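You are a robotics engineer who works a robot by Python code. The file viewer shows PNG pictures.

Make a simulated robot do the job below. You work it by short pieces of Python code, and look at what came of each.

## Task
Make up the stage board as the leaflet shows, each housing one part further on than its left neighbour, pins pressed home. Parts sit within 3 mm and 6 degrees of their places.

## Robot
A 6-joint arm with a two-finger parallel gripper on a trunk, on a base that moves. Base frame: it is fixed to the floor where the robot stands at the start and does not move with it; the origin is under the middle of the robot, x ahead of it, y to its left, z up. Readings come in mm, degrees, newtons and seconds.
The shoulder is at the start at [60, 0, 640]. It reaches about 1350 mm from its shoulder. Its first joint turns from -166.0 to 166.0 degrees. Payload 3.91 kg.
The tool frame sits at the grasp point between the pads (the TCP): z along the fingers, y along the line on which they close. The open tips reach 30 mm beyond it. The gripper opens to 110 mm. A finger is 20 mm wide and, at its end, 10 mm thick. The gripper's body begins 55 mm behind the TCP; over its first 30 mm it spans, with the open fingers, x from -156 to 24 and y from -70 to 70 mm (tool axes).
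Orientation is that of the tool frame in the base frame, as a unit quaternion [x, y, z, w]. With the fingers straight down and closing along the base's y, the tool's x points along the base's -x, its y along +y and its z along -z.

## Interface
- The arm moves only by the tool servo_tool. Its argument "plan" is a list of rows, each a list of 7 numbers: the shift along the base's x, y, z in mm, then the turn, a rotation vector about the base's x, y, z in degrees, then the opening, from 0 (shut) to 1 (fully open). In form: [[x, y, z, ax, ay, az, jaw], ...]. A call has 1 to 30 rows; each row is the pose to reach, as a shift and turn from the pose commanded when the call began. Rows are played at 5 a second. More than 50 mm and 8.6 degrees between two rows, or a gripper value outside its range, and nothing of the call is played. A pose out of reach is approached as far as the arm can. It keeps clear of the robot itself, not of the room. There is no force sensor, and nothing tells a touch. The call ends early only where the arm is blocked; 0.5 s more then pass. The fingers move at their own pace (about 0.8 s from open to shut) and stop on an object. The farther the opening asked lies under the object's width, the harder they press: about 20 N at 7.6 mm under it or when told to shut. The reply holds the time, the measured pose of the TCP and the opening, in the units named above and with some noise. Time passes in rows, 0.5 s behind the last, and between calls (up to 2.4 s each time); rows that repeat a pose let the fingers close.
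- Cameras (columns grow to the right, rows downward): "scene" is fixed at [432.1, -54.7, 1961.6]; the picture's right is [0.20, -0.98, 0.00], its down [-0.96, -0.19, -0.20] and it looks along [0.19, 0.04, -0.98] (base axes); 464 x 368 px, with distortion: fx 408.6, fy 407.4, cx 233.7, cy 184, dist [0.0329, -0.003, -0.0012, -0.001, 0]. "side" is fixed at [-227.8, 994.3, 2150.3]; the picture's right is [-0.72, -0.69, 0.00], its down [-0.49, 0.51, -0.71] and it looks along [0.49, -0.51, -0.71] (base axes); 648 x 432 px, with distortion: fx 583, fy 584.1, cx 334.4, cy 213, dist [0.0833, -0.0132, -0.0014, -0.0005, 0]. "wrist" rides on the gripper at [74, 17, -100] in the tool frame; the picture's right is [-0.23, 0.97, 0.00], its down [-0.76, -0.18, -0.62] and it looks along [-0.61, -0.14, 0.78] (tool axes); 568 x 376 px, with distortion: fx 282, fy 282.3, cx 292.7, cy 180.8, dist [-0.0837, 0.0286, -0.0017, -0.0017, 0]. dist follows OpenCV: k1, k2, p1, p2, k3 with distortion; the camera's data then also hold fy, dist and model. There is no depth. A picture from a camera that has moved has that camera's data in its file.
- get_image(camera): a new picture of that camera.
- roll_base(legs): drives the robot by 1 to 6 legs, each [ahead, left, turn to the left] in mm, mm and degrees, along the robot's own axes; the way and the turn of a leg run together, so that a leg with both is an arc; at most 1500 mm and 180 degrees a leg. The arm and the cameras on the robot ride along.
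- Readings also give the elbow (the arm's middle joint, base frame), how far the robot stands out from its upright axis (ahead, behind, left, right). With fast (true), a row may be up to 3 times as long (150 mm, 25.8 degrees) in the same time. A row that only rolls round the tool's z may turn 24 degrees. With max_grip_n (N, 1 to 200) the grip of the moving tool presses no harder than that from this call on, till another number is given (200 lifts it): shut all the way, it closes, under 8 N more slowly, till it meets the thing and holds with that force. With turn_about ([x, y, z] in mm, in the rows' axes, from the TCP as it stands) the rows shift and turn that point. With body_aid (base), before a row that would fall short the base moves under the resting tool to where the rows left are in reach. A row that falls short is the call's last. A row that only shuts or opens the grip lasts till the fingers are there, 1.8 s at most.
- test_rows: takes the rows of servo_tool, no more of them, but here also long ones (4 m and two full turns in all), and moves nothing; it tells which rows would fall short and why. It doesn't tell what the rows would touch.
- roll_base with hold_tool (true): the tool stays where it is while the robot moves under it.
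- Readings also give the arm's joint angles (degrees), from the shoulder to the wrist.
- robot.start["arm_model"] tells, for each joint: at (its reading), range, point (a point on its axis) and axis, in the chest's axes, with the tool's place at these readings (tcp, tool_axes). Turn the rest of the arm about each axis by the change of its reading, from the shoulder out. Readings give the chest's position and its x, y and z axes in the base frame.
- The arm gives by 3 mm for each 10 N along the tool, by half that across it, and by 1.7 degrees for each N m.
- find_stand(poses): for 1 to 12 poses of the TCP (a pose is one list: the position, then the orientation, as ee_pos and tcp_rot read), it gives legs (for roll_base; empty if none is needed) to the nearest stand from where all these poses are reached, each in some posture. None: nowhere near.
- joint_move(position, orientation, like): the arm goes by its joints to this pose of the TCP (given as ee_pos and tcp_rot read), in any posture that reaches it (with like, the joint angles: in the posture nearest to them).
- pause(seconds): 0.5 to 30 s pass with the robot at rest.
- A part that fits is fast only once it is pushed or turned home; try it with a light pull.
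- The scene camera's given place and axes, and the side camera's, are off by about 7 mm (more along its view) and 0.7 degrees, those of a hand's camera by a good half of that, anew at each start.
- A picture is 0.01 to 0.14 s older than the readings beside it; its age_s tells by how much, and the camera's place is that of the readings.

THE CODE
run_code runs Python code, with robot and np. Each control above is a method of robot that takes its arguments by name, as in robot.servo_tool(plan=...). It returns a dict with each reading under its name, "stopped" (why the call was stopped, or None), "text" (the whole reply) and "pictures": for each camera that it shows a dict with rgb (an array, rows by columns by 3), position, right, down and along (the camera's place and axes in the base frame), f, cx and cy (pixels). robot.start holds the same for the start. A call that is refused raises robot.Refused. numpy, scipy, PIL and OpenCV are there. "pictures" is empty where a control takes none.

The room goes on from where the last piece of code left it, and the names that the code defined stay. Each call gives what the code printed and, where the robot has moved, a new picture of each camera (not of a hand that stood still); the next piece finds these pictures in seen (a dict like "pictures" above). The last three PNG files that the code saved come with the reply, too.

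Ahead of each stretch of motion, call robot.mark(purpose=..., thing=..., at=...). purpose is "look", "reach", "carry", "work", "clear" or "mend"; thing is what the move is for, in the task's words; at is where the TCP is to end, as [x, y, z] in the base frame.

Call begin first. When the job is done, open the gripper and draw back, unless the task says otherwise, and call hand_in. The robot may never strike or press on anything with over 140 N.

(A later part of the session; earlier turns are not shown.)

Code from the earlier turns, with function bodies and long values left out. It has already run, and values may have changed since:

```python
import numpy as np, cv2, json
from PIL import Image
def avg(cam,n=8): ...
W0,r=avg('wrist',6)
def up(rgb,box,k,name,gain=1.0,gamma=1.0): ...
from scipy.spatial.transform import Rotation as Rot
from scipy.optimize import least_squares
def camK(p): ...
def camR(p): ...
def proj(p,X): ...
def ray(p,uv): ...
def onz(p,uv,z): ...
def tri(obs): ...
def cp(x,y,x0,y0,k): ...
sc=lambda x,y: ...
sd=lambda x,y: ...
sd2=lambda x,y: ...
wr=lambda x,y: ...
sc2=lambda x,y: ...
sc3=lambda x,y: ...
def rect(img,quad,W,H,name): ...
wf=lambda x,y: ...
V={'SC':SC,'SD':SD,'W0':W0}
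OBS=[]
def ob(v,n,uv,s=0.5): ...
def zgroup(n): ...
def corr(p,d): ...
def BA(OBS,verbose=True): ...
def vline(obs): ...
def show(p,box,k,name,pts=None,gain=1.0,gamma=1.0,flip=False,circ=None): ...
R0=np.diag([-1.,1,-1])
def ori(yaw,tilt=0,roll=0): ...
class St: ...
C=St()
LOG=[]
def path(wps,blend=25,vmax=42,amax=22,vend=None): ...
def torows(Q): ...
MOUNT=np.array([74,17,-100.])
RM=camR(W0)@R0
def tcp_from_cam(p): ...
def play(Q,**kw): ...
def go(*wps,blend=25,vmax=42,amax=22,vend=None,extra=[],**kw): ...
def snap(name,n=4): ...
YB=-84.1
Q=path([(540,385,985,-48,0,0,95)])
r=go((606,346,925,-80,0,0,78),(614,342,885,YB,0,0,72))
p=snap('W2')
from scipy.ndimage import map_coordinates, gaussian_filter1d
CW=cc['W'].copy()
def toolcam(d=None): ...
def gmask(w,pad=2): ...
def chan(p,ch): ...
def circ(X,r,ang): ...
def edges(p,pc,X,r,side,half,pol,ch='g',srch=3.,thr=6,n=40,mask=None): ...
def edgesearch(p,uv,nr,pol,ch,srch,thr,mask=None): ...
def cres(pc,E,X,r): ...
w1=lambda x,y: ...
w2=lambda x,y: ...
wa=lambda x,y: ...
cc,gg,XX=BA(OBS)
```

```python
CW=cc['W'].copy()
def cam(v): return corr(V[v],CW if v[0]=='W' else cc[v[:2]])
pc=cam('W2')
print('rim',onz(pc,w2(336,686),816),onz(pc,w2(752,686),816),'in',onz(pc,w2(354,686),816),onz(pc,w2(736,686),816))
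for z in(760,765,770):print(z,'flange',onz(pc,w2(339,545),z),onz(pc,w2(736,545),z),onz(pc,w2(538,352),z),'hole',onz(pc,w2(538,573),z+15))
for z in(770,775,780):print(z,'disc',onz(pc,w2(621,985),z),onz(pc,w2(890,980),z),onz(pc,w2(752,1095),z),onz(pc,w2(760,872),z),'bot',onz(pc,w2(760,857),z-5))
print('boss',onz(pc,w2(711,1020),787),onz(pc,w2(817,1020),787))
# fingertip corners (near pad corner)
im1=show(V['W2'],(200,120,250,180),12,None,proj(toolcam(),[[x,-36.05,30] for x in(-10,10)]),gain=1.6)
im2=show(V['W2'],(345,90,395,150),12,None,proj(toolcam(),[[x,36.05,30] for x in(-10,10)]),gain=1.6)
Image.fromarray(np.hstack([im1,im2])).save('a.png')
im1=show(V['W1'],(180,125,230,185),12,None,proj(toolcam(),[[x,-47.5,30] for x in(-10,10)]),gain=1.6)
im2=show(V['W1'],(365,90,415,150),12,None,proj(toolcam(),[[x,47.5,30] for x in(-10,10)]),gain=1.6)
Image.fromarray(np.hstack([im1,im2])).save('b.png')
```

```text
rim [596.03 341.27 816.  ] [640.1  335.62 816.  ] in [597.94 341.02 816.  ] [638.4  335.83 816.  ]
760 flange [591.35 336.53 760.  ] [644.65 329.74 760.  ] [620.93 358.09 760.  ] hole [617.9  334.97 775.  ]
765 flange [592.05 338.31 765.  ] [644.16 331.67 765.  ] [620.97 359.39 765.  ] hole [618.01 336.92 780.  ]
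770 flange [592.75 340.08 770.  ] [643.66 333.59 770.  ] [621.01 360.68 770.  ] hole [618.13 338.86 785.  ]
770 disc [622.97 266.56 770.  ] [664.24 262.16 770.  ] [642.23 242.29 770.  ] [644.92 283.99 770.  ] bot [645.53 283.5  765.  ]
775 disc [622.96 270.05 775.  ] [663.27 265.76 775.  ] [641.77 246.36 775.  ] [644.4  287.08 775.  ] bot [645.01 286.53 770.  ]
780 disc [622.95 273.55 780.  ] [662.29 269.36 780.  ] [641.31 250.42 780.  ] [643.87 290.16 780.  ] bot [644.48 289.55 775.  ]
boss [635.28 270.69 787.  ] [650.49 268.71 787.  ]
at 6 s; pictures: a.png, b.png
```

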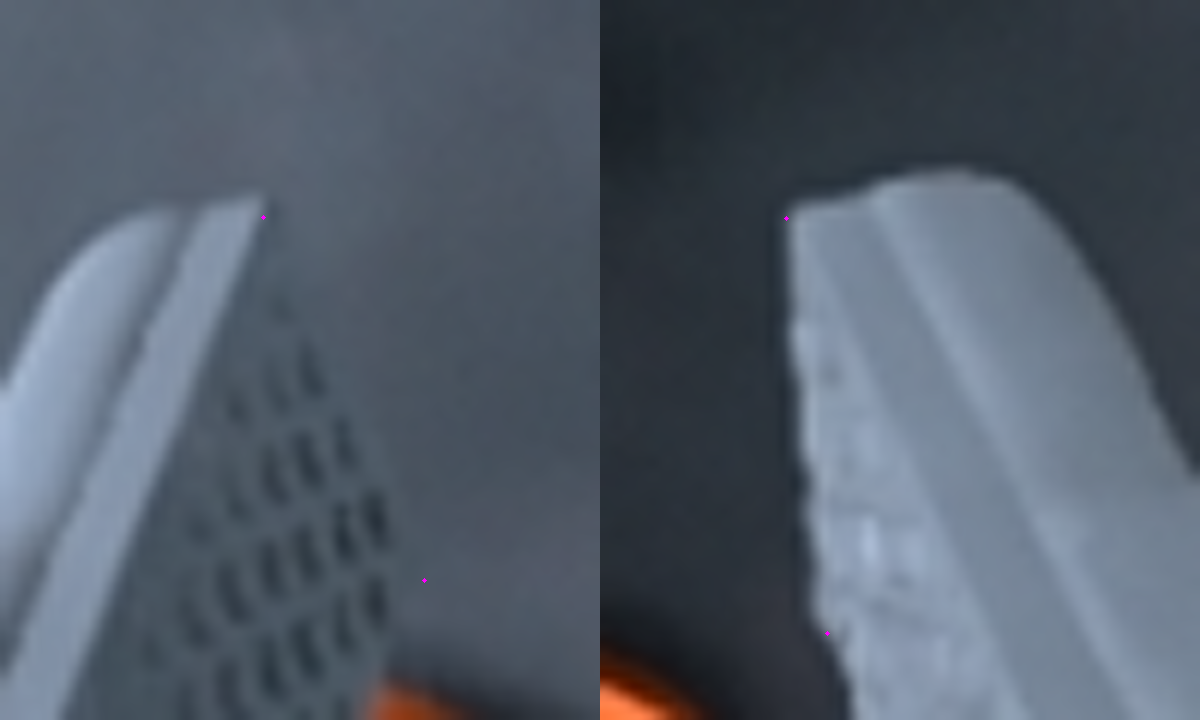

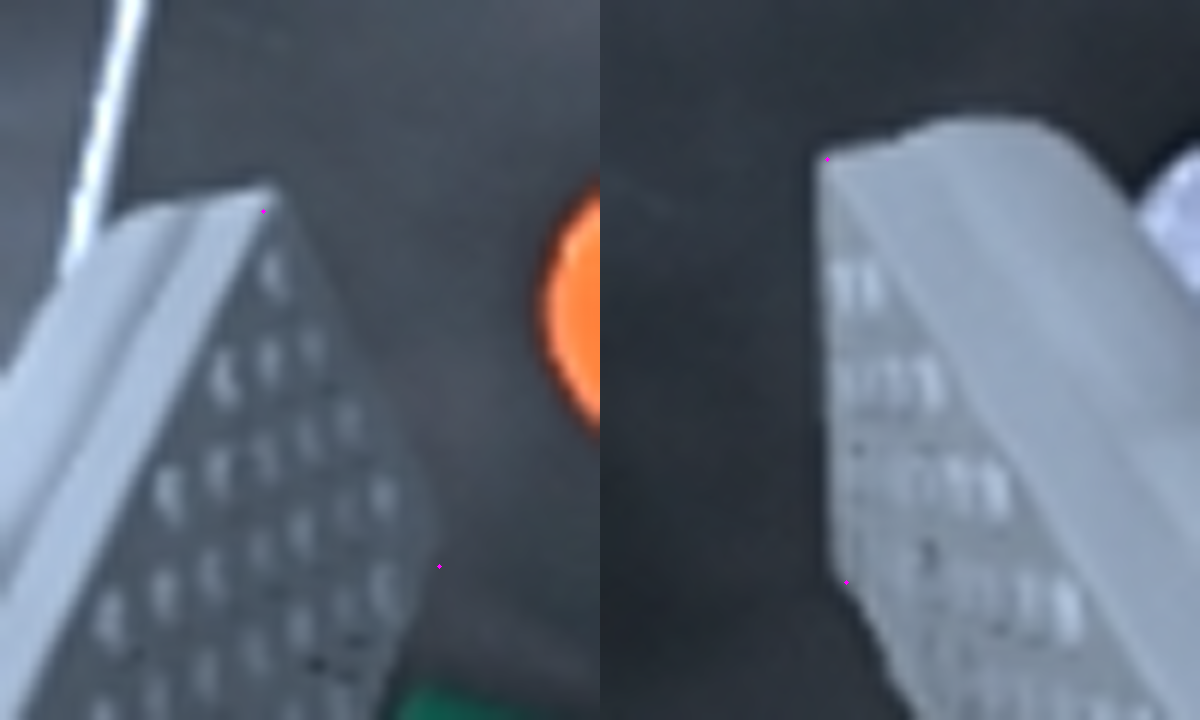

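```python
FING=[]  # (uv, sign x, sign y, width)
def fg(uv,sx,sy,w): FING.append((np.array(uv),sx,sy,w))
fg(cp(487,283,150,120,12),1,-1,109.9);fg(cp(662,612,150,120,12),-1,-1,109.9);fg(cp(224,246,380,80,12),1,1,109.9);fg(cp(226,640,380,80,12),-1,1,109.9)
fg(cp(268,193,200,120,12),1,-1,72.1);fg(cp(789-600,208,345,90,12),1,1,72.1);fg(cp(812-600,612,345,90,12),-1,1,72.1)
fg(cp(275,184,180,125,12),1,-1,95);fg(cp(443,525,180,125,12),-1,-1,95);fg(cp(816-600,157,365,90,12),1,1,95);fg(cp(831-600,565,365,90,12),-1,1,95)
# circle types: name -> [z, r], search spec
CT={'Hro':[816.,22.2],'Hri':[816.,20.3],'Hfl':[766.,25.8],'Ctop':[775.5,20.],'Cbot':[769.,20.]}
SPEC={'Hro':[(180,75,-1,'g')],'Hri':[(0,60,1,'g')],'Hfl':[(0,70,-1,'g')],'Ctop':[(180,85,-1,'y')],'Cbot':[(0,60,-1,'y')]}
VIS={'W0':['Ha','Hb','Ca','Cb','Cc'],'W1':['Hb','Hd','He','Hc','Ca','Cb','Cc','Cd'],'W2':['Hb','Hd','Cb','Cc','Cd']}
XY={n:XX[n][:2].copy() for n in XX}
DV={}
def cam(v):
    p=corr(V[v],CW if v[0]=='W' else cc[v[:2]])
    return corr(p,DV[v]) if v in DV else p
def collect(srch=3):
    ED=[]
    for v,L in VIS.items():
        pc=cam(v)
        for n in L:
            for t in CT:
                if t[0]!=n[0]: continue
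                for side,half,pol,ch in SPEC[t]:
                    E=edges(V[v],pc,np.r_[XY[n],CT[t][0]],CT[t][1],side,half,pol,ch,srch,n=24)
                    if len(E)>5: ED.append((v,n,t,E))
    return ED
def drawE(v,ED,box,k,name):
    pts=np.vstack([e[3] for e in ED if e[0]==v]);show(V[v],box,k,name,pts)
ED=collect()
def BA2(ED,verbose=True):
    global CW,cc,DV,XX,gg
    names=sorted({o[1] for o in OBS}|{e[1] for e in ED});groups=sorted({zgroup(n) for n in names}-{None});wv=sorted({v for v in {o[0] for o in OBS}|{e[0] for e in ED} if v[0]=='W'});ts=sorted({e[2] for e in ED})
    blocks={'SC':cc['SC'],'SD':cc['SD'],'W':CW,'fa':[9.3,0,0]}
    for v in wv: blocks['d'+v]=DV.get(v,np.zeros(6))
    for g in groups: blocks['g'+g]=[gg.get(g,800.)]
    for t in ts: blocks['t'+t]=CT[t]
    for n in names:
        if n not in XX:
            o=[x for x in OBS if x[1]==n];XX[n]=tri([(cam(x[0]),x[2]) for x in o])[0] if len(o)>1 else onz(cam(o[0][0]),o[0][2],790)
        blocks['p'+n]=np.r_[XY.get(n,XX[n][:2]),XX[n][2]]
    idx={};i=0
    for k,b in blocks.items(): idx[k]=slice(i,i+len(b));i+=len(b)
    x0=np.concatenate([np.array(b,float) for b in blocks.values()])
    terms=[]
    def cm(x,v): return corr(corr(V[v],x[idx['W']]),x[idx['d'+v]]) if v[0]=='W' else corr(V[v],x[idx[v[:2]]])
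    cd=lambda v:['W','d'+v] if v[0]=='W' else [v[:2]]
    for v,n,uv,sg in OBS: terms.append((cd(v)+['p'+n],lambda x,v=v,n=n,uv=uv,sg=sg:(proj(cm(x,v),x[idx['p'+n]])[0]-uv)/sg))
    for v,n,t,E in ED: terms.append((cd(v)+['p'+n,'t'+t],lambda x,v=v,n=n,t=t,E=E:cres(cm(x,v),E,np.r_[x[idx['p'+n]][:2],x[idx['t'+t]][0]],x[idx['t'+t]][1])/.45))
    for uv,sx,sy,w in FING: terms.append((['W','fa'],lambda x,uv=uv,sx=sx,sy=sy,w=w:(proj(toolcam(x[idx['W']]),[sx*x[idx['fa']][0],sy*(w/2+x[idx['fa']][1]),30+x[idx['fa']][2]])[0]-uv)/.5))
    terms.append((['fa'],lambda x:(x[idx['fa']]-[9.5,0,0])/[.7,.3,.5]))
    for k in('SC','SD'): terms.append(([k],lambda x,k=k:x[idx[k]]/[4,4,7,.45,.45,.45]))
    terms.append((['W'],lambda x:x[idx['W']]/[2.5,2.5,3.5,.28,.28,.28]))
    for v in wv: terms.append((['d'+v],lambda x,v=v:x[idx['d'+v]]/SIGV))
    for n in names:
        if zgroup(n): terms.append((['p'+n,'g'+zgroup(n)],lambda x,n=n:(x[idx['p'+n]][2:]-x[idx['g'+zgroup(n)]])/.2))
    for t in ts: terms.append((['t'+t],lambda x,t=t:(x[idx['t'+t]]-CT[t])/[10,3]))
    for a,b,j in TIES:
        if a in idx and b in idx: terms.append(([a,b],lambda x,a=a,b=b,j=j:np.array([(x[idx[a]][j]-x[idx[b]][j])/.15])))
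    x=x0.copy()
    for it in range(7):
        Hs=np.zeros((len(x),len(x)));gv=np.zeros(len(x));res=[]
        for ti,(ks,f) in enumerate(terms):
            r=np.atleast_1d(f(x));cols=np.concatenate([np.arange(idx[k].start,idx[k].stop) for k in ks]);J=np.zeros((len(r),len(cols)))
            for j,c in enumerate(cols):
                y=x.copy();y[c]+=1e-3;J[:,j]=(f(y)-r)/1e-3
            w=1/(1+(r/(2.0 if it>1 else 5))**2) if ti<len(OBS)+len(ED)+len(FING) else np.ones(len(r))
            Hs[np.ix_(cols,cols)]+=J.T@(J*w[:,None]);gv[cols]+=J.T@(w*r);res.append(r)
        x-=np.linalg.solve(Hs+1e-4*np.eye(len(x)),gv)
    sd_=np.sqrt(np.diag(np.linalg.inv(Hs+1e-4*np.eye(len(x)))))
    CW=x[idx['W']];cc={'SC':x[idx['SC']],'SD':x[idx['SD']],'W':CW}
    for v in wv: DV[v]=x[idx['d'+v]]
    for g in groups: gg[g]=x[idx['g'+g]][0]
    for t in ts: CT[t]=list(x[idx['t'+t]])
    for n in names: XX[n]=x[idx['p'+n]];XY[n]=XX[n][:2].copy()
    if verbose:
        for k in idx:
            if k[0]!='p' or verbose==2: print(k,x[idx[k]],'+-',sd_[idx[k]])
        print('edge rms',[(e[0],e[1],e[2],round(float(np.sqrt(np.mean(r**2))*.45),2)) for e,r in zip(ED,res[len(OBS):]) if np.sqrt(np.mean(r**2))>.9])
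        print('pts bad',[(o[0],o[1],np.round(r*o[3],1).tolist()) for o,r in zip(OBS,res) if np.abs(r).max()>2])
        print('fing',np.round(np.array(res[len(OBS)+len(ED):len(OBS)+len(ED)+len(FING)])*.5,1).tolist())
SIGV=np.array([.3,.3,.3,.05,.05,.05]);TIES=[('tHro','tHri',0),('tHro','gH',0),('tCtop','tCbot',1)]
BA2(ED,False);ED=collect(2);BA2(ED,2)
drawE('W1',ED,(210,0,560,240),4,'a.png');drawE('W2',ED,(140,0,520,220),4,'b.png')
```

```text
SC [ 4.15  4.31 -7.01 -0.53  0.33 -0.18] +- [3.37 3.45 3.18 0.17 0.16 0.13]
SD [-2.47  0.67 -7.07 -0.31 -0.11 -0.04] +- [3.63 3.71 4.19 0.12 0.11 0.15]
W [ 0.28  1.61 -0.47  0.25 -0.02 -0.18] +- [0.23 0.37 0.81 0.07 0.08 0.07]
fa [9.65 0.16 0.08] +- [0.11 0.23 0.49]
dW0 [-0.38 -0.24  0.13  0.05 -0.05 -0.01] +- [0.28 0.28 0.29 0.04 0.04 0.04]
dW1 [ 0.62  0.03 -0.15 -0.02  0.08  0.03] +- [0.24 0.24 0.24 0.04 0.04 0.04]
dW2 [-0.3   0.1  -0.05 -0.01 -0.04  0.01] +- [0.27 0.25 0.26 0.04 0.05 0.04]
gC [791.09] +- [0.92]
gH [820.24] +- [0.88]
gP [796.66] +- [3.]
gR [789.67] +- [3.12]
gS [802.59] +- [2.4]
gstud [796.69] +- [1.25]
gtable [767.15] +- [3.57]
tCbot [778.76  18.74] +- [0.87 0.09]
tCtop [783.93  19.1 ] +- [0.87 0.08]
tHfl [777.05  24.35] +- [0.9 0.1]
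tHri [820.31  19.94] +- [0.87 0.1 ]
tHro [820.29  21.93] +- [0.87 0.12]
pCa [581.89 431.38 791.06] +- [0.33 0.41 0.94]
pCb [530.51 360.62 791.1 ] +- [0.29 0.38 0.92]
pCc [641.69 271.22 791.11] +- [0.38 0.51 0.92]
pCd [536.99 248.81 791.07] +- [0.36 0.49 0.94]
pCe [847.15 371.47 791.09] +- [1.57 1.53 0.94]
pHa [506.84 452.43 820.24] +- [0.33 0.38 0.9 ]
pHb [617.32 337.75 820.19] +- [0.31 0.44 0.9 ]
pHc [684.97 202.87 820.24] +- [0.54 0.68 0.91]
pHd [710.44 399.54 820.24] +- [0.47 0.51 0.9 ]
pHe [821.99 435.16 820.19] +- [0.71 0.67 0.9 ]
pHf [863.32  71.   820.25] +- [1.67 1.59 0.9 ]
pK [700.94  83.16 794.94] +- [1.98 1.61 4.32]
pPa [ 610.6  -423.06  796.66] +- [2.13 2.93 3.  ]
pPb [ 604.89 -458.1   796.66] +- [2.18 3.06 3.  ]
pPc [ 599.04 -493.07  796.66] +- [2.23 3.2  3.  ]
pPd [ 592.94 -527.24  796.66] +- [2.28 3.34 3.  ]
pRa [771.34 286.19 789.67] +- [1.95 1.89 3.12]
pRb [788.07 194.89 789.67] +- [1.88 1.43 3.11]
pSa [686.34 469.45 802.59] +- [1.56 0.69 2.41]
pSb [689.48 -12.39 802.59] +- [1.7  1.68 2.4 ]
pSc [ 668.18 -361.65  802.59] +- [2.09 2.55 2.41]
plBL [735.4  -46.49 780.2 ] +- [2.32 2.07 4.07]
plBR [ 772.32 -471.09  775.64] +- [3.22 3.97 5.43]
plTL [ 884.94  -32.59 1041.43] +- [2.66 1.9  3.48]
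plTR [ 924.54 -456.89 1037.63] +- [3.96 3.79 4.76]
pscr [587.29 200.64 783.53] +- [0.6  1.31 1.59]
pstud1 [593.71 143.62 796.66] +- [0.82 1.21 1.26]
pstud2 [600.97  71.33 796.69] +- [1.38 1.48 1.27]
pstud3 [608.22  -0.4  796.7 ] +- [1.17 1.4  1.26]
pstud4 [615.2  -72.38 796.69] +- [1.23 1.54 1.26]
pstud5 [ 622.64 -144.15  796.7 ] +- [1.32 1.72 1.26]
pstud6 [ 629.93 -216.61  796.7 ] +- [1.42 1.91 1.27]
ptcL [437.71 500.7  767.15] +- [1.67 1.06 3.56]
ptcR [ 556.21 -600.94  767.16] +- [2.74 3.89 3.57]
edge rms [('W1', 'Cc', 'Cbot', 0.51), ('W2', 'Hb', 'Hri', 0.44), ('W2', 'Hb', 'Hfl', 0.44), ('W2', 'Cb', 'Cbot', 0.51), ('W2', 'Cc', 'Cbot', 0.49)]
pts bad [('SC', 'tcL', [0.0, 2.7]), ('SC', 'Sa', [-1.5, -0.7]), ('W1', 'He', [0.4, 1.6]), ('W2', 'Hb', [-0.1, 2.4])]
fing [[-0.0, -0.1], [-0.1, 0.4], [-0.4, -0.7], [-0.3, 0.5], [0.6, 0.3], [-0.7, 0.2], [0.5, -0.4], [0.2, 0.4], [-0.1, 0.3], [0.1, -0.2], [0.3, -0.6]]
at 6 s; pictures: a.png, b.png
```

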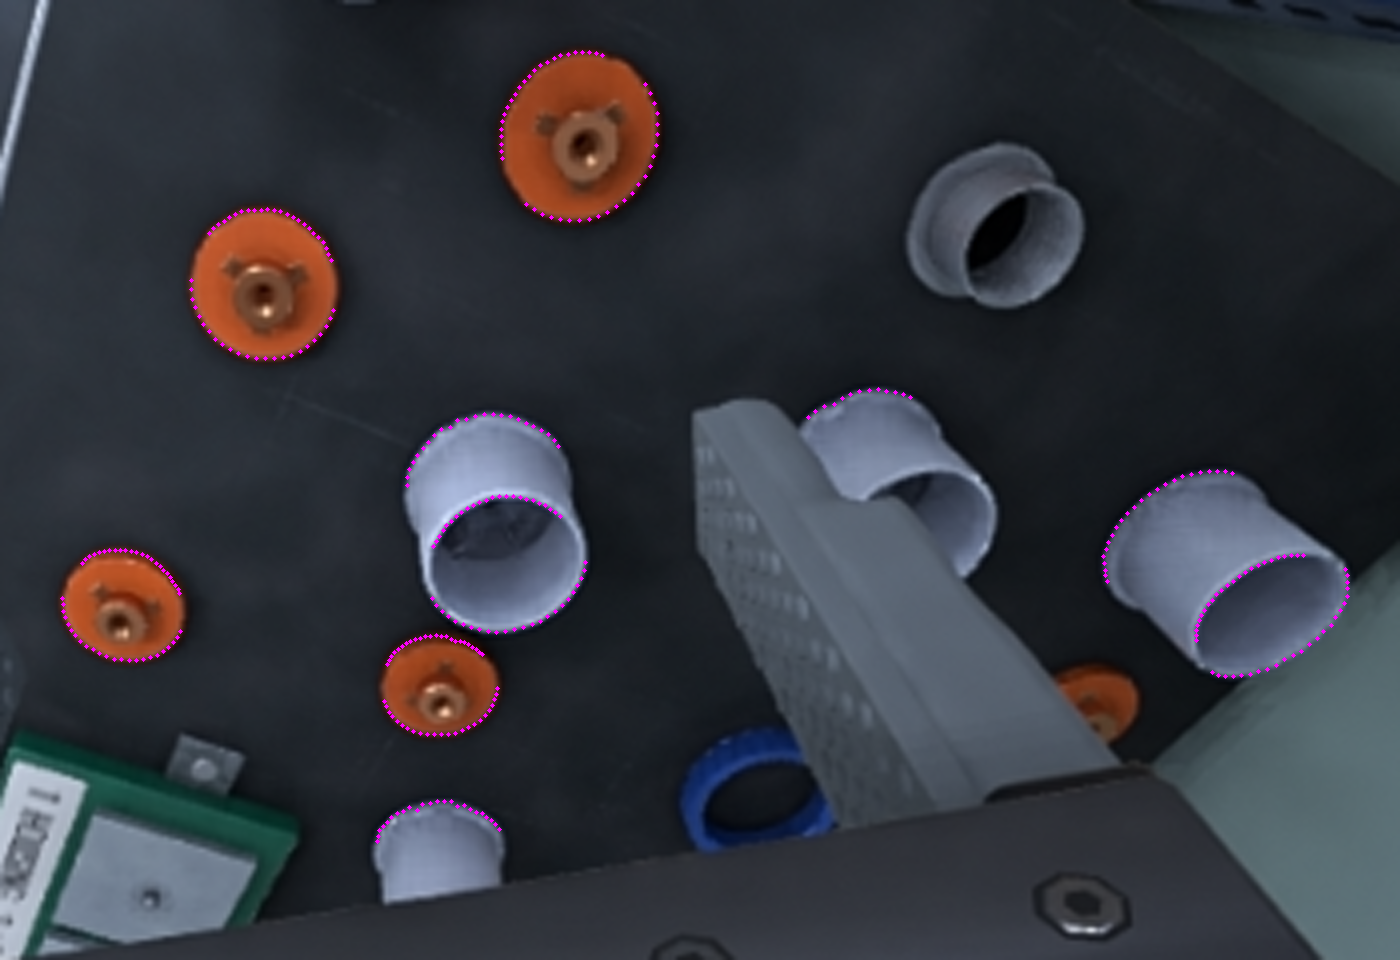

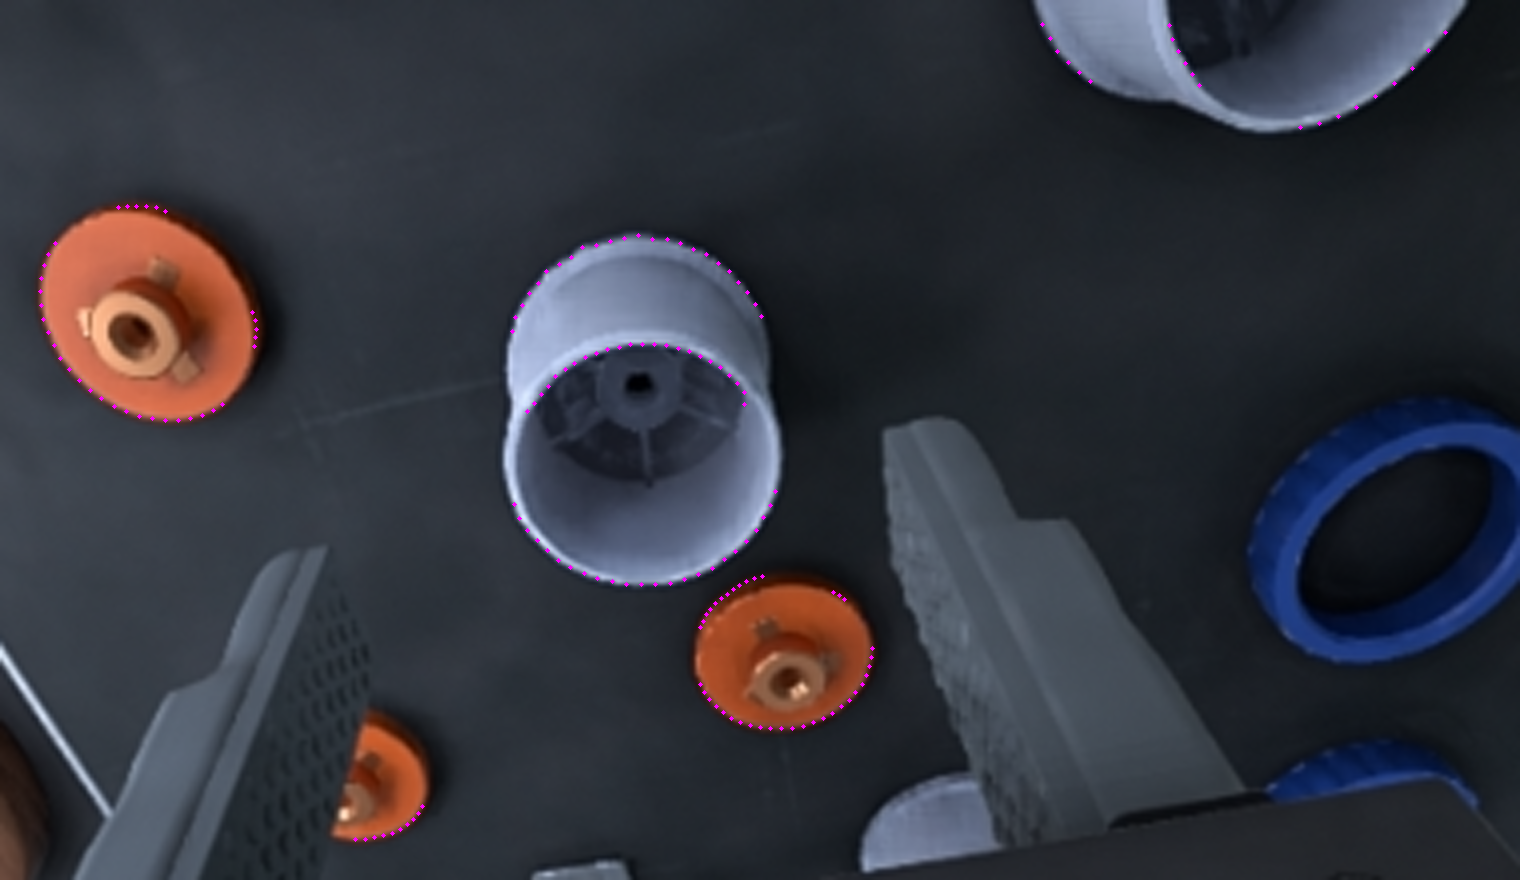

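```python
OBS[:]=[o for o in OBS if not(o[0][0]=='W' and o[1][0]=='H') and not(o[0]=='SC' and o[1] in('tcL',))and o[1]!='tcL']
CT.pop('Cbot');SPEC['Ctop']=[(180,85,-1,'R'),(0,70,-1,'R')]
ED=collect(2.5);BA2(ED,False);ED=collect(1.5);BA2(ED,1)
print({k:XX[k] for k in('Hb','Cc','stud1')})
tc=toolcam()
def onx(p,uv,x,ax=0):
    d=ray(p,uv)[0];return p['position']+d*(x-p['position'][ax])/d[ax]
for a in[(904,645),(946,634),(985,625),(1020,632),(1070,700),(1108,778),(1178,780),(1259,900)]:
    print(a,onx(tc,w2(*a),10)-[0,36.05,0],onx(tc,w2(*a),7)-[0,36.05,0])
pc=cam('W2')
def onaxis(pc,uv,xy):
    d=ray(pc,uv)[0];t=np.dot(np.array(xy)-pc['position'][:2],d[:2])/np.dot(d[:2],d[:2]);return pc['position']+d*t
print('hole',onaxis(pc,w2(538,573),XY['Hb']))
for z in(775,780,785):print(z,[np.linalg.norm(onz(pc,w2(*a),z)[:2]-XY['Hb']).round(1) for a in[(553,727),(600,712),(410,673),(478,580),(605,580),(540,645),(518,573),(558,573)]])
for z in(770,774,778,782):print(z,'flange',[np.linalg.norm(onz(pc,w2(*a),z)[:2]-XY['Hb']).round(1) for a in[(538,352),(538,385),(339,545),(736,545)]])
for z in(772,775,778):print(z,'discbot',[np.linalg.norm(onz(pc,w2(*a),z)[:2]-XY['Cc']).round(1) for a in[(762,857)]])
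print('boss',[np.linalg.norm(onz(pc,w2(*a),gg['C'])[:2]-XY['Cc']).round(1) for a in[(711,1020),(817,1020),(764,1066),(764,976),(740,1022),(790,1018)]])
show(V['W2'],(260,50,345,155),12,'a.png',gain=1.3,gamma=.8);show(V['W2'],(140,40,220,115),14,'b.png',gain=1.1);show(V['W2'],(345,90,470,220),9,'c.png',gain=1.8);
```

```text
SC [ 4.38  4.56 -6.76 -0.53  0.33 -0.16] +- [3.37 3.46 3.24 0.17 0.16 0.13]
SD [-2.74  0.9  -7.71 -0.31 -0.09 -0.05] +- [3.64 3.71 4.2  0.12 0.11 0.15]
W [ 0.34  1.78 -0.49  0.31 -0.04 -0.19] +- [0.23 0.37 0.81 0.07 0.08 0.07]
fa [9.65 0.18 0.08] +- [0.11 0.23 0.49]
dW0 [-0.38 -0.19  0.19  0.04 -0.05 -0.  ] +- [0.28 0.28 0.29 0.04 0.04 0.04]
dW1 [ 0.51  0.07 -0.29 -0.03  0.08  0.03] +- [0.24 0.24 0.24 0.04 0.04 0.04]
dW2 [-0.25  0.    0.03  0.01 -0.05  0.  ] +- [0.27 0.25 0.25 0.04 0.05 0.04]
gC [790.56] +- [0.92]
gH [819.98] +- [0.89]
gP [797.26] +- [3.14]
gR [789.38] +- [3.12]
gS [802.77] +- [2.44]
gstud [796.51] +- [1.28]
gtable [771.82] +- [6.28]
tCtop [782.96  19.26] +- [0.86 0.04]
tHfl [776.67  24.48] +- [0.91 0.11]
tHri [820.02  20.08] +- [0.87 0.1 ]
tHro [819.98  21.88] +- [0.88 0.13]
edge rms [('W0', 'Cb', 'Ctop', 0.54), ('W0', 'Cc', 'Ctop', 0.44), ('W1', 'Cc', 'Ctop', 0.41), ('W1', 'Cd', 'Ctop', 0.44), ('W2', 'Cc', 'Ctop', 0.41)]
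pts bad [('SC', 'Sa', [-1.7, -0.6])]
fing [[-0.0, -0.1], [-0.1, 0.4], [-0.4, -0.6], [-0.2, 0.5], [0.6, 0.3], [-0.7, 0.2], [0.5, -0.4], [0.2, 0.4], [-0.1, 0.3], [0.1, -0.2], [0.3, -0.6]]
{'Hb': array([617.34, 337.65, 819.99]), 'Cc': array([641.87, 271.04, 790.57]), 'stud1': array([593.54, 143.5 , 796.48])}
(904, 645) [10.    0.36 29.21] [ 7.    1.28 35.44]
(946, 634) [10.    3.92 29.66] [ 7.    5.01 35.92]
(985, 625) [10.    7.18 29.87] [ 7.    8.43 36.14]
(1020, 632) [10.    9.44 27.34] [ 7.   10.8  33.48]
(1070, 700) [10.   10.06 14.51] [ 7.   11.45 20.04]
(1108, 778) [10.    9.5   2.47] [ 7.   10.85  7.43]
(1178, 780) [10.   13.7   0.49] [ 7.   15.26  5.35]
(1259, 900) [ 10.    13.84 -14.88] [  7.    15.4  -10.74]
hole [617.35 337.65 783.4 ]
775 [np.float64(25.1), np.float64(24.4), np.float64(23.9), np.float64(8.6), np.float64(9.8), np.float64(13.1), np.float64(4.0), np.float64(4.3)]
780 [np.float64(22.7), np.float64(22.1), np.float64(22.2), np.float64(7.8), np.float64(8.8), np.float64(11.0), np.float64(2.8), np.float64(2.9)]
785 [np.float64(20.2), np.float64(19.7), np.float64(20.5), np.float64(7.4), np.float64(8.2), np.float64(8.8), np.float64(2.5), np.float64(2.5)]
770 flange [np.float64(22.9), np.float64(19.0), np.float64(25.8), np.float64(26.2)]
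774 flange [np.float64(24.0), np.float64(20.1), np.float64(25.3), np.float64(25.6)]
778 flange [np.float64(25.0), np.float64(21.2), np.float64(25.0), np.float64(25.1)]
782 flange [np.float64(26.0), np.float64(22.3), np.float64(24.7), np.float64(24.7)]
772 discbot [np.float64(16.0)]
775 discbot [np.float64(17.8)]
778 discbot [np.float64(19.5)]
boss [np.float64(7.2), np.float64(8.1), np.float64(8.2), np.float64(7.7), np.float64(3.0), np.float64(4.2)]
at 6 s; pictures: a.png, b.png, c.png
```

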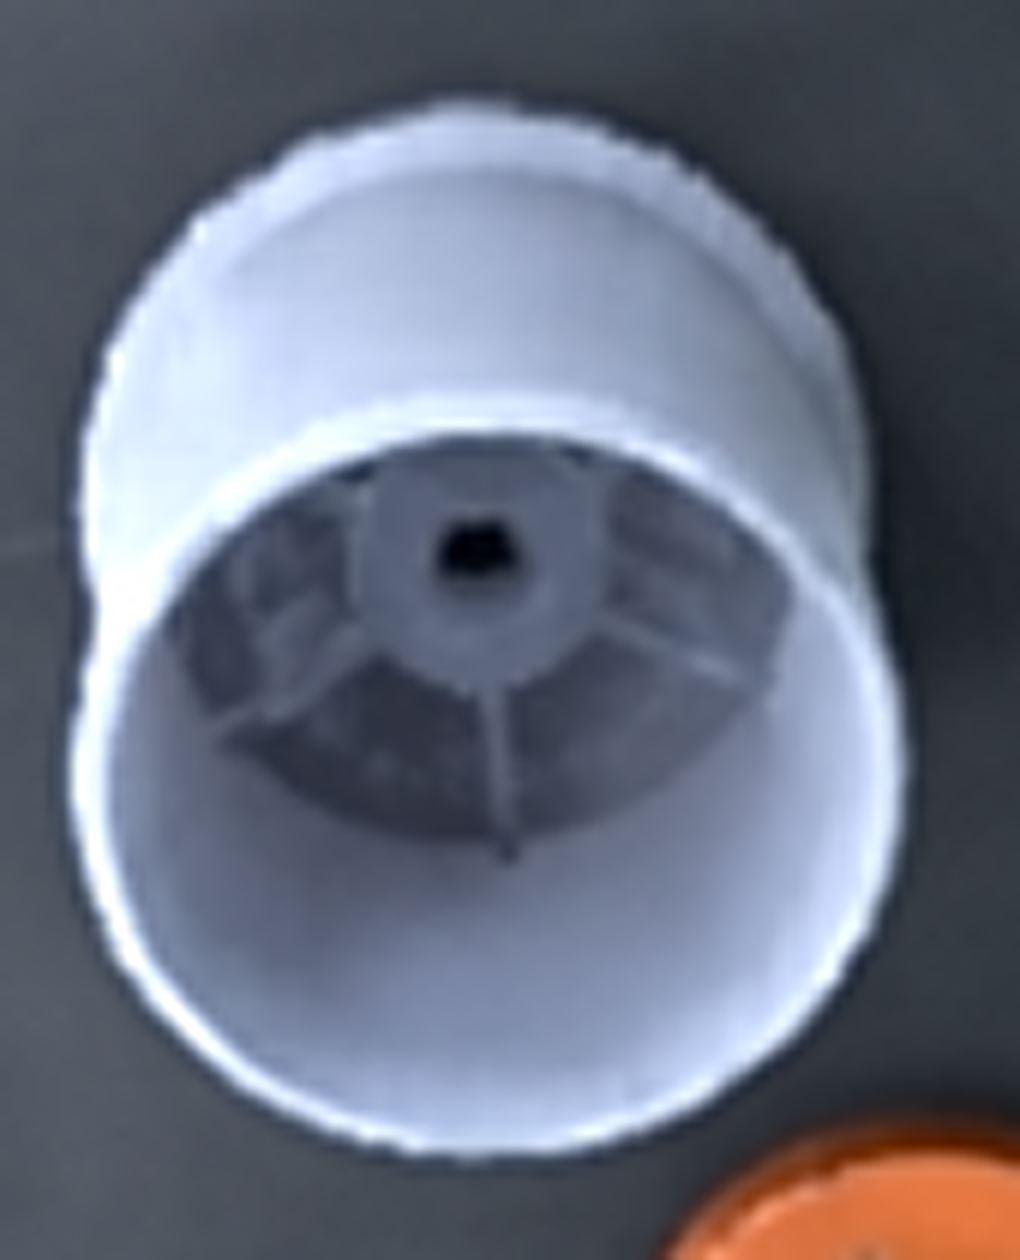

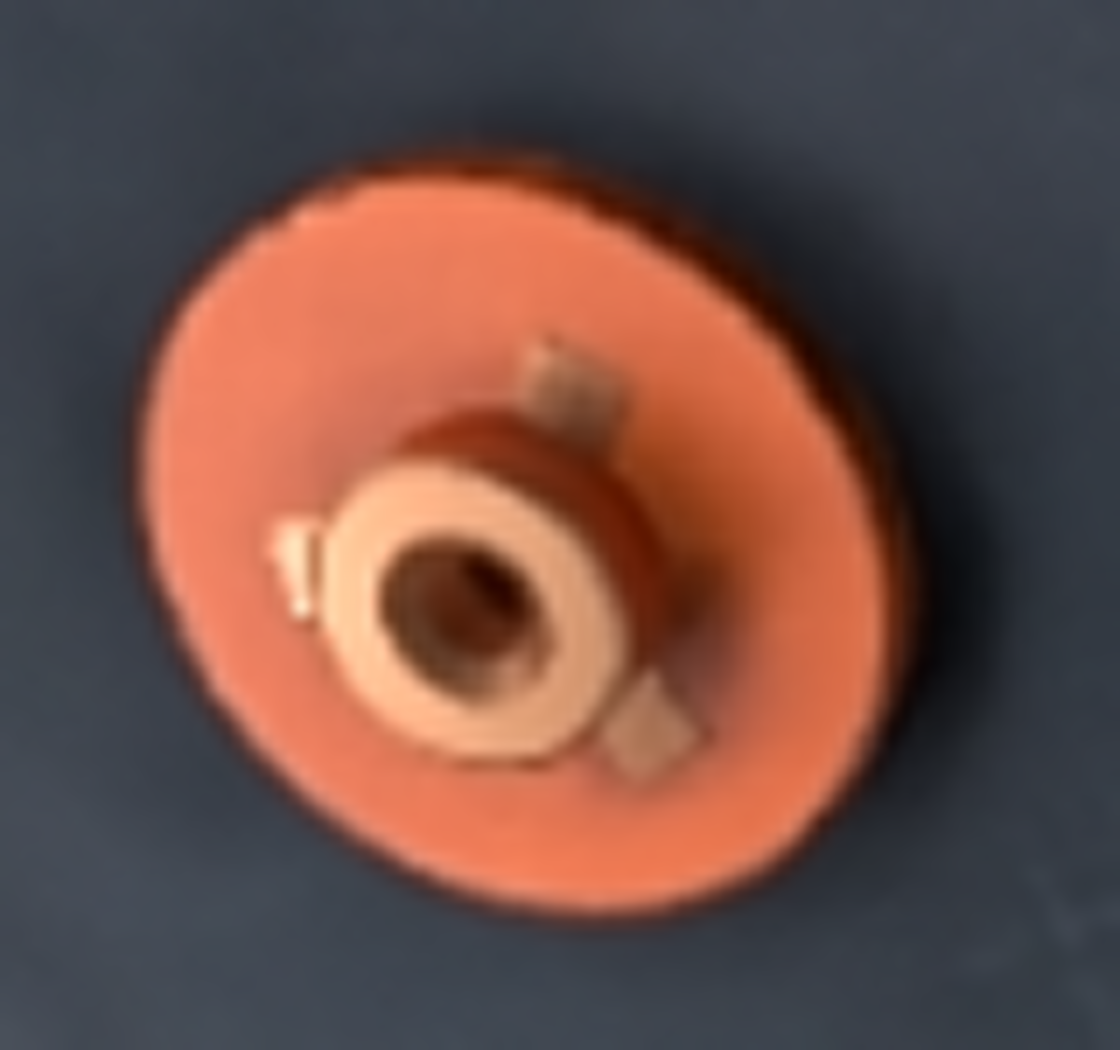

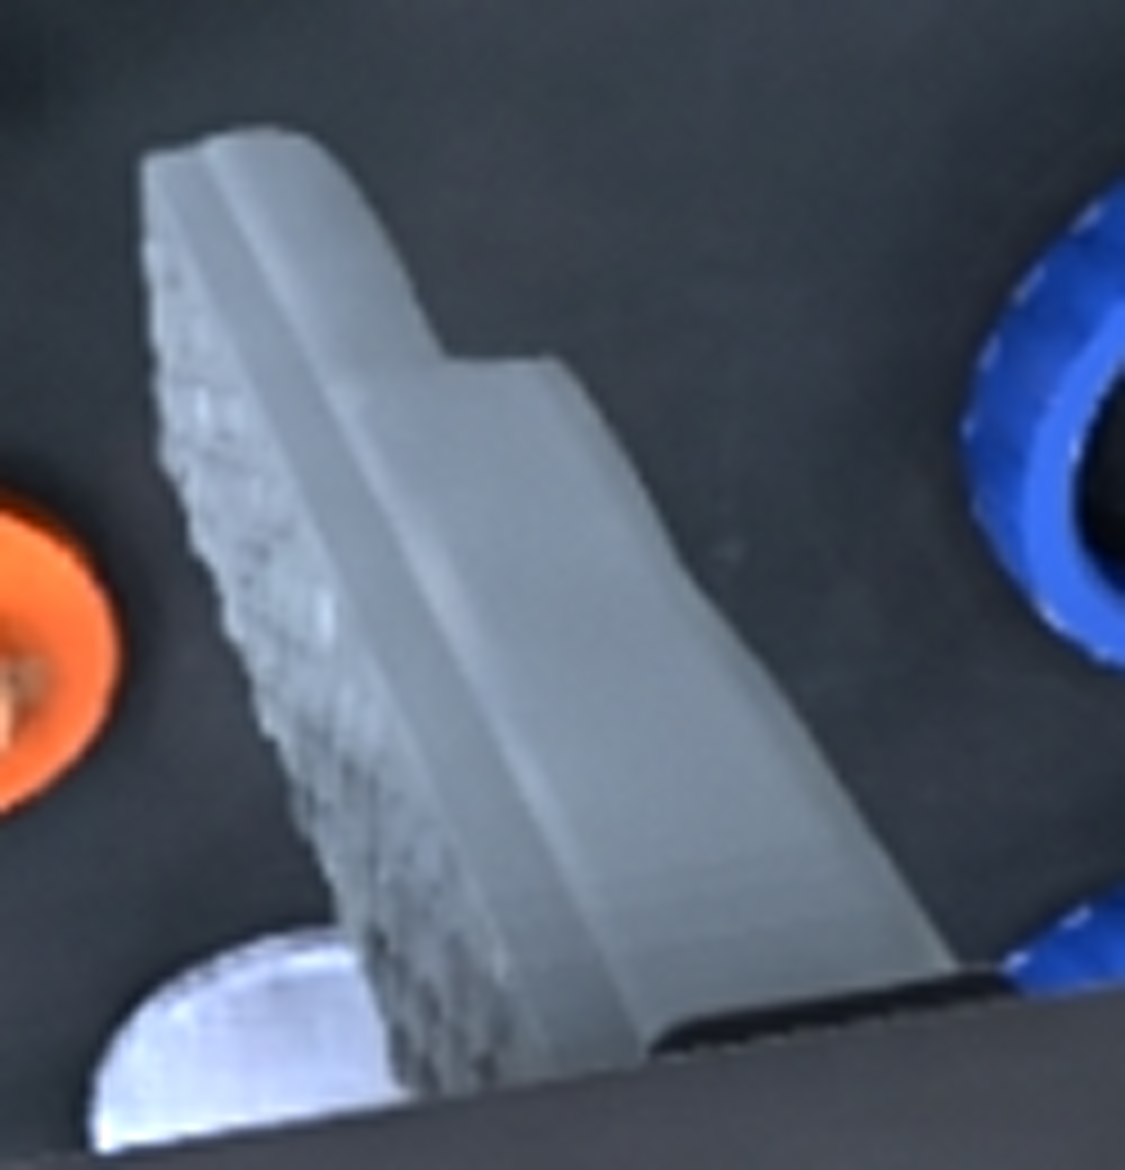

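```python
def seq(*parts):
    """chain of path pieces; each piece is dict(wps=..., **path args) or ('jaw',mm) or ('hold',n)"""
    q0,j0=C.q.copy(),C.jaw;Q=[]
    try:
        for pt in parts:
            if isinstance(pt,dict): Q+=path(**pt)
            elif pt[0]=='jaw': Q.append(np.r_[C.q,pt[1]])
            elif pt[0]=='hold': Q+=[np.r_[C.q,C.jaw]]*pt[1]
            C.q=Q[-1][:6].copy();C.jaw=Q[-1][6]
    finally: C.q,C.jaw=q0,j0
    return Q
def P_(*wps,**k): return dict(wps=wps,**k)
x,y=XY['Hb']+[.4,-.1]
r=play(seq(P_((x,y,862,YB,0,0,66),(x,y,816.5,YB,0,0,60),vend=8),('jaw',35)))
p=snap('W3')
def intool(p):
    q=toolcam();return q
def fit_held(p,X0,specs,srch=4,free=(0,1,2),name=None,box=(200,60,400,230)):
    """X0: tool-frame-like (x,y,z up) origin; specs: (dz,r,side,half,pol,ch). frame: tool frame flipped so z is up"""
    tc=dict(toolcam());F=np.diag([1.,-1,-1]);tc['position']=F@tc['position']
    for k in('right','down','along'): tc[k]=F@tc[k]
    X,E=fit_obj([(p,tc)],X0,specs,srch,free)
    if name: show(p,box,6,name,np.vstack([e[3] for e in E]),gamma=.85)
    return X
def fit_obj(views,X0,specs,srch=4,free=(0,1,2),verbose=True):
    X=np.array(X0,float);free=list(free)
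    for s_ in(srch,max(srch/2,1.5),1.5):
        E=[]
        for p,pc in views:
            for dz,rr,side,half,pol,ch in specs:
                e=edges(p,pc,X+[0,0,dz],rr,side,half,pol,ch,s_)
                if len(e)>3: E.append((pc,dz,rr,e))
        def f(v):
            Y=X.copy();Y[free]=v;return np.concatenate([cres(pc,e,Y+[0,0,dz],rr) for pc,dz,rr,e in E])
        S=least_squares(f,X[free],loss='cauchy',f_scale=.5);X[free]=S.x
    if verbose: print('fit',X,'n',[len(e[3]) for e in E],'med',np.round(np.median(np.abs(S.fun)),2),'per',[round(float(np.median(cres(pc,e,X+[0,0,dz],rr))),2) for pc,dz,rr,e in E])
    return X,E
HS=[(0,21.88,180,75,-1,'g'),(0,20.08,0,60,1,'g'),(-43.3,24.48,0,70,-1,'g')]
held=fit_held(p,[0,0,4],HS,name='a.png')
```

```text
t 7.8 n 6 cmd [617.74 337.55 816.5  -84.1    0.     0.  ] ee-cmd [-1.04 -2.25  0.5 ] cam-cmd [ 0.24 -1.87  1.79] rot [0.02 0.13 0.09] w 43.1 stop None
fit [1.3  0.35 3.14] n [31, 33, 36] med 0.14 per [-0.0, -0.01, -0.2]
at 8 s; pictures: scene, wrist, side, a.png
```

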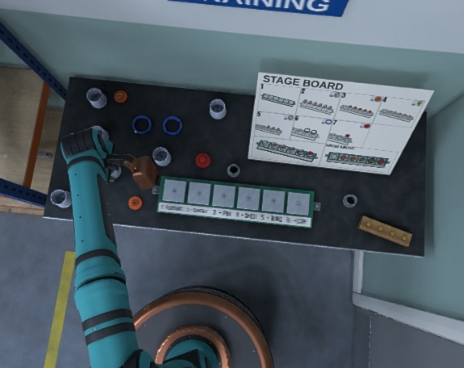

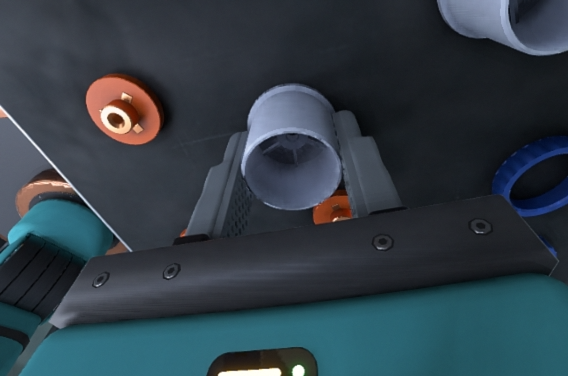

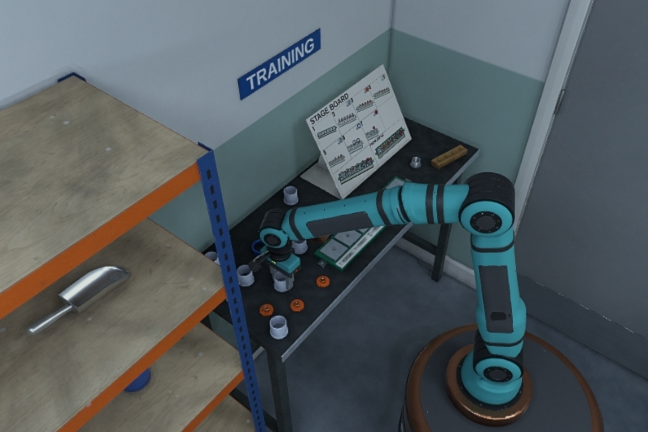

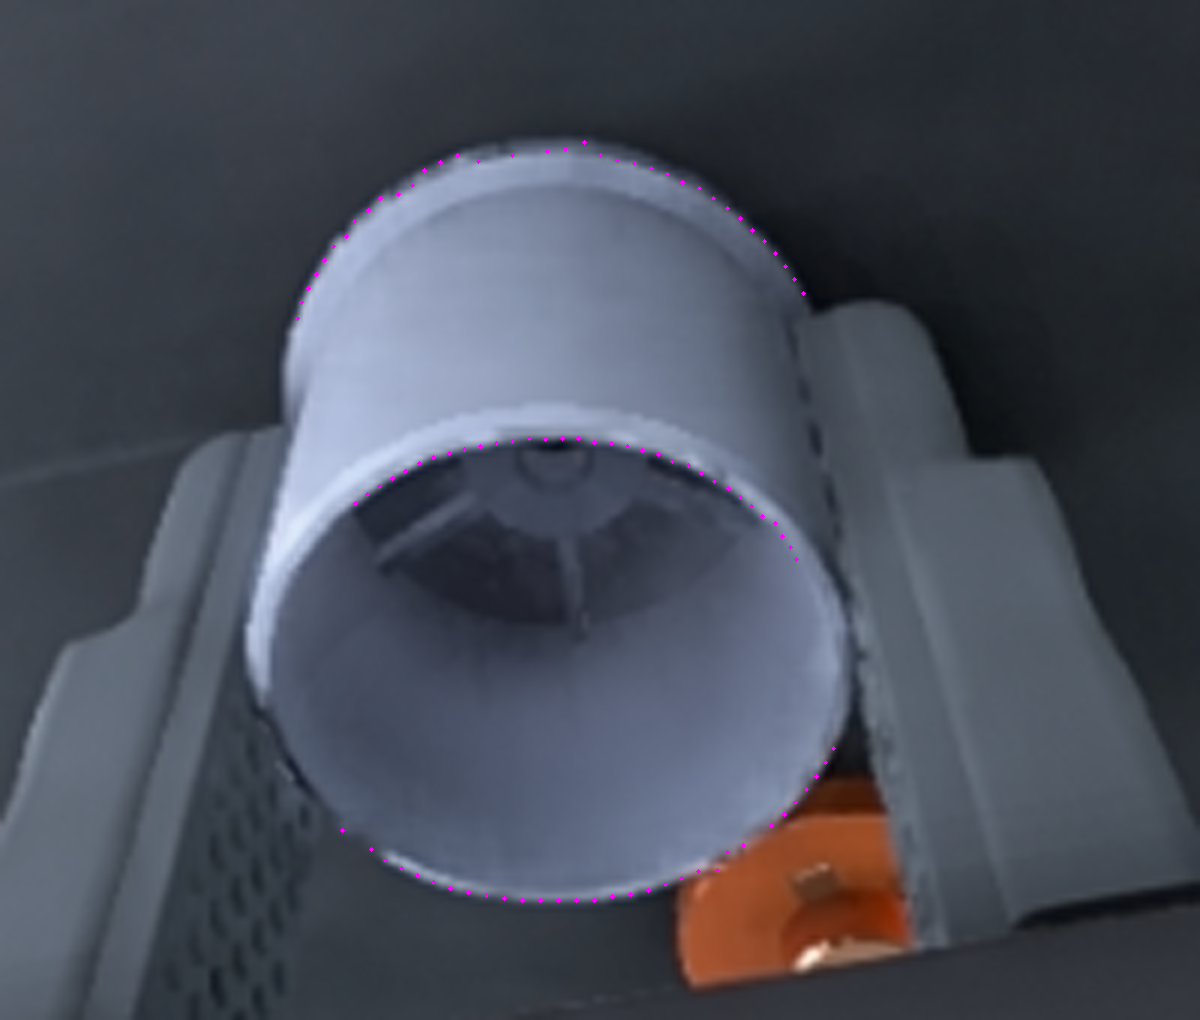

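```python
robot.mark(purpose='carry',thing='housing',at=[630,-217,832])
x,y=C.q[:2]
r=go((x,y,885,YB,0,0,35),(606,20,915,YB,0,0,35),blend=35);p=snap('W4')
held=fit_held(p,[1.3,0,3],HS)
show(p,(100,0,500,230),3.8,'a.png',flip=False,gamma=.85);
```

```text
t 11.2 n 11 cmd [606.   20.  915.  -84.1   0.    0. ] ee-cmd [0.  2.1 0.6] cam-cmd [0.82 2.08 1.  ] rot [-0.14  0.09  0.15] w 43.4 stop None
fit [1.82 0.32 3.93] n [16, 31, 22] med 0.23 per [-0.39, -0.13, 0.14]
at 11 s; pictures: scene, wrist, side, a.png
```

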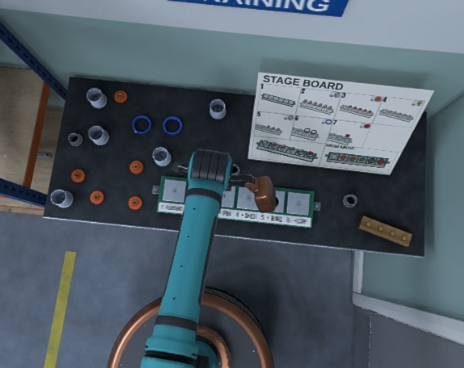

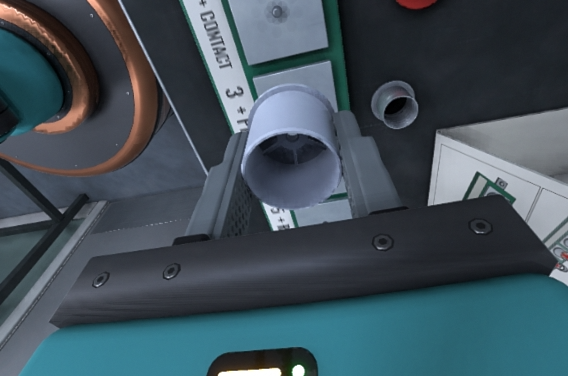

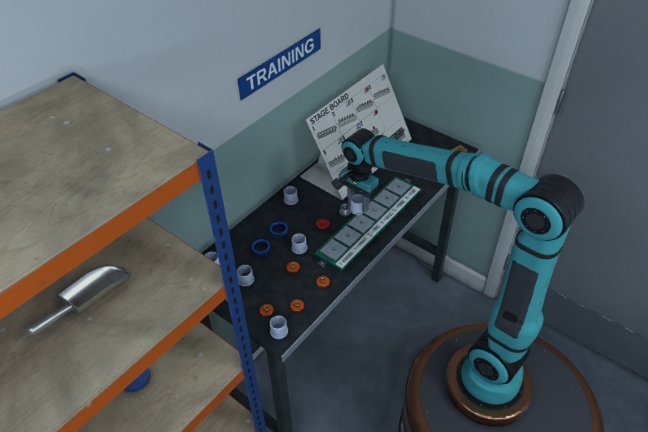

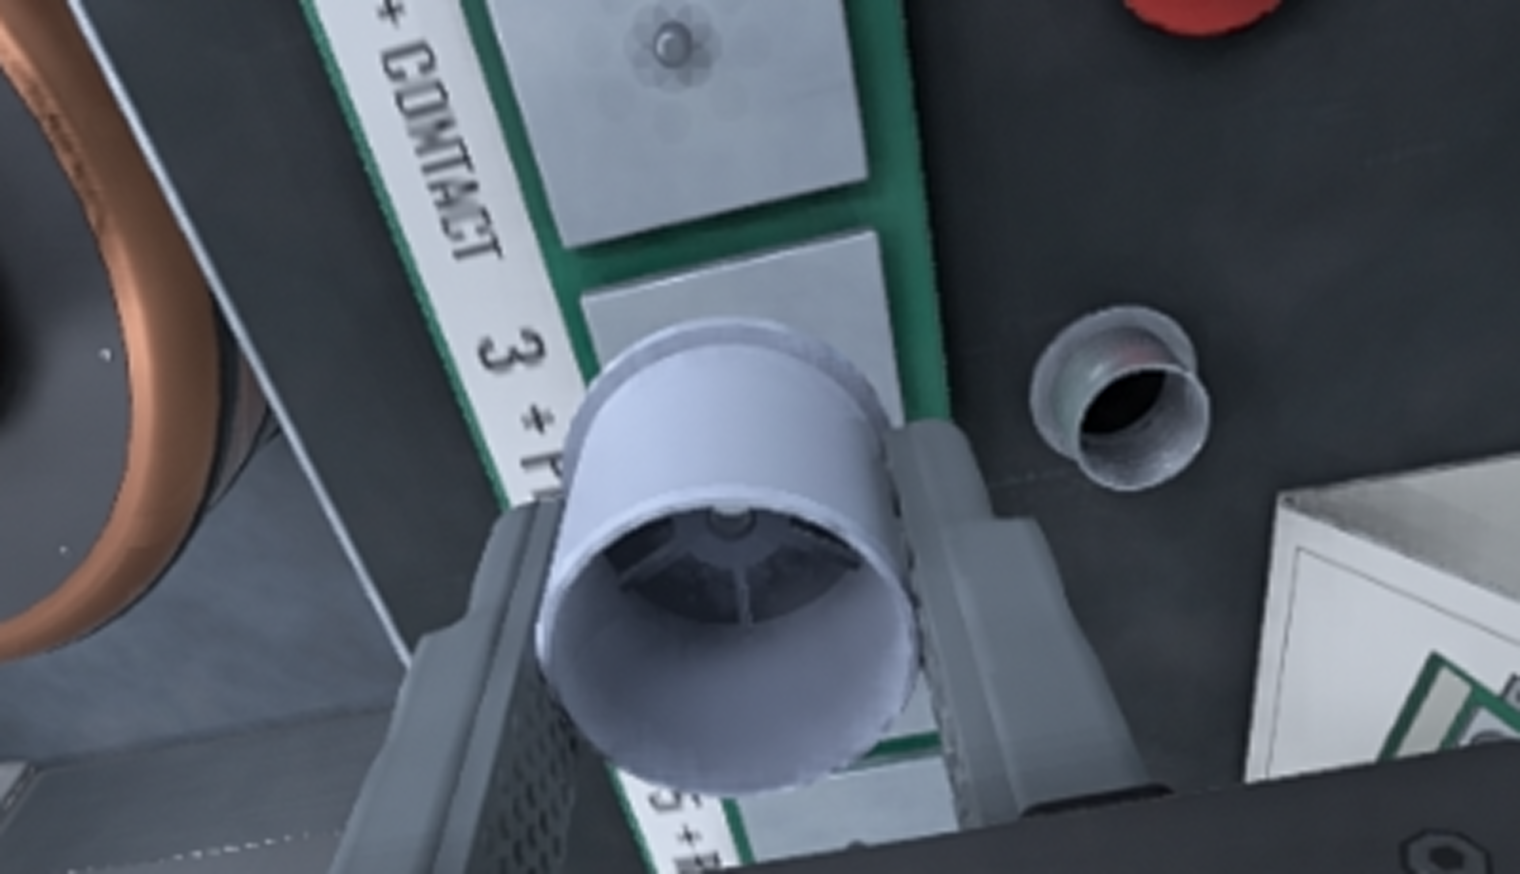

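```python
r=go((630,-223,908,YB,0,0,35));p=snap('W5')
show(p,(100,0,500,230),3.8,'a.png',flip=False,gamma=.85);
show(p,(220,0,360,120),10,'b.png',flip=False,gamma=1);
```

```text
t 13.9 n 8 cmd [ 630.  -223.   908.   -84.1    0.     0. ] ee-cmd [-0.4 -0.8 -0.5] cam-cmd [ 0.1  -0.9  -0.48] rot [-0.01  0.09  0.2 ] w 43.4 stop None
at 14 s; pictures: scene, wrist, side, a.png, b.png
```

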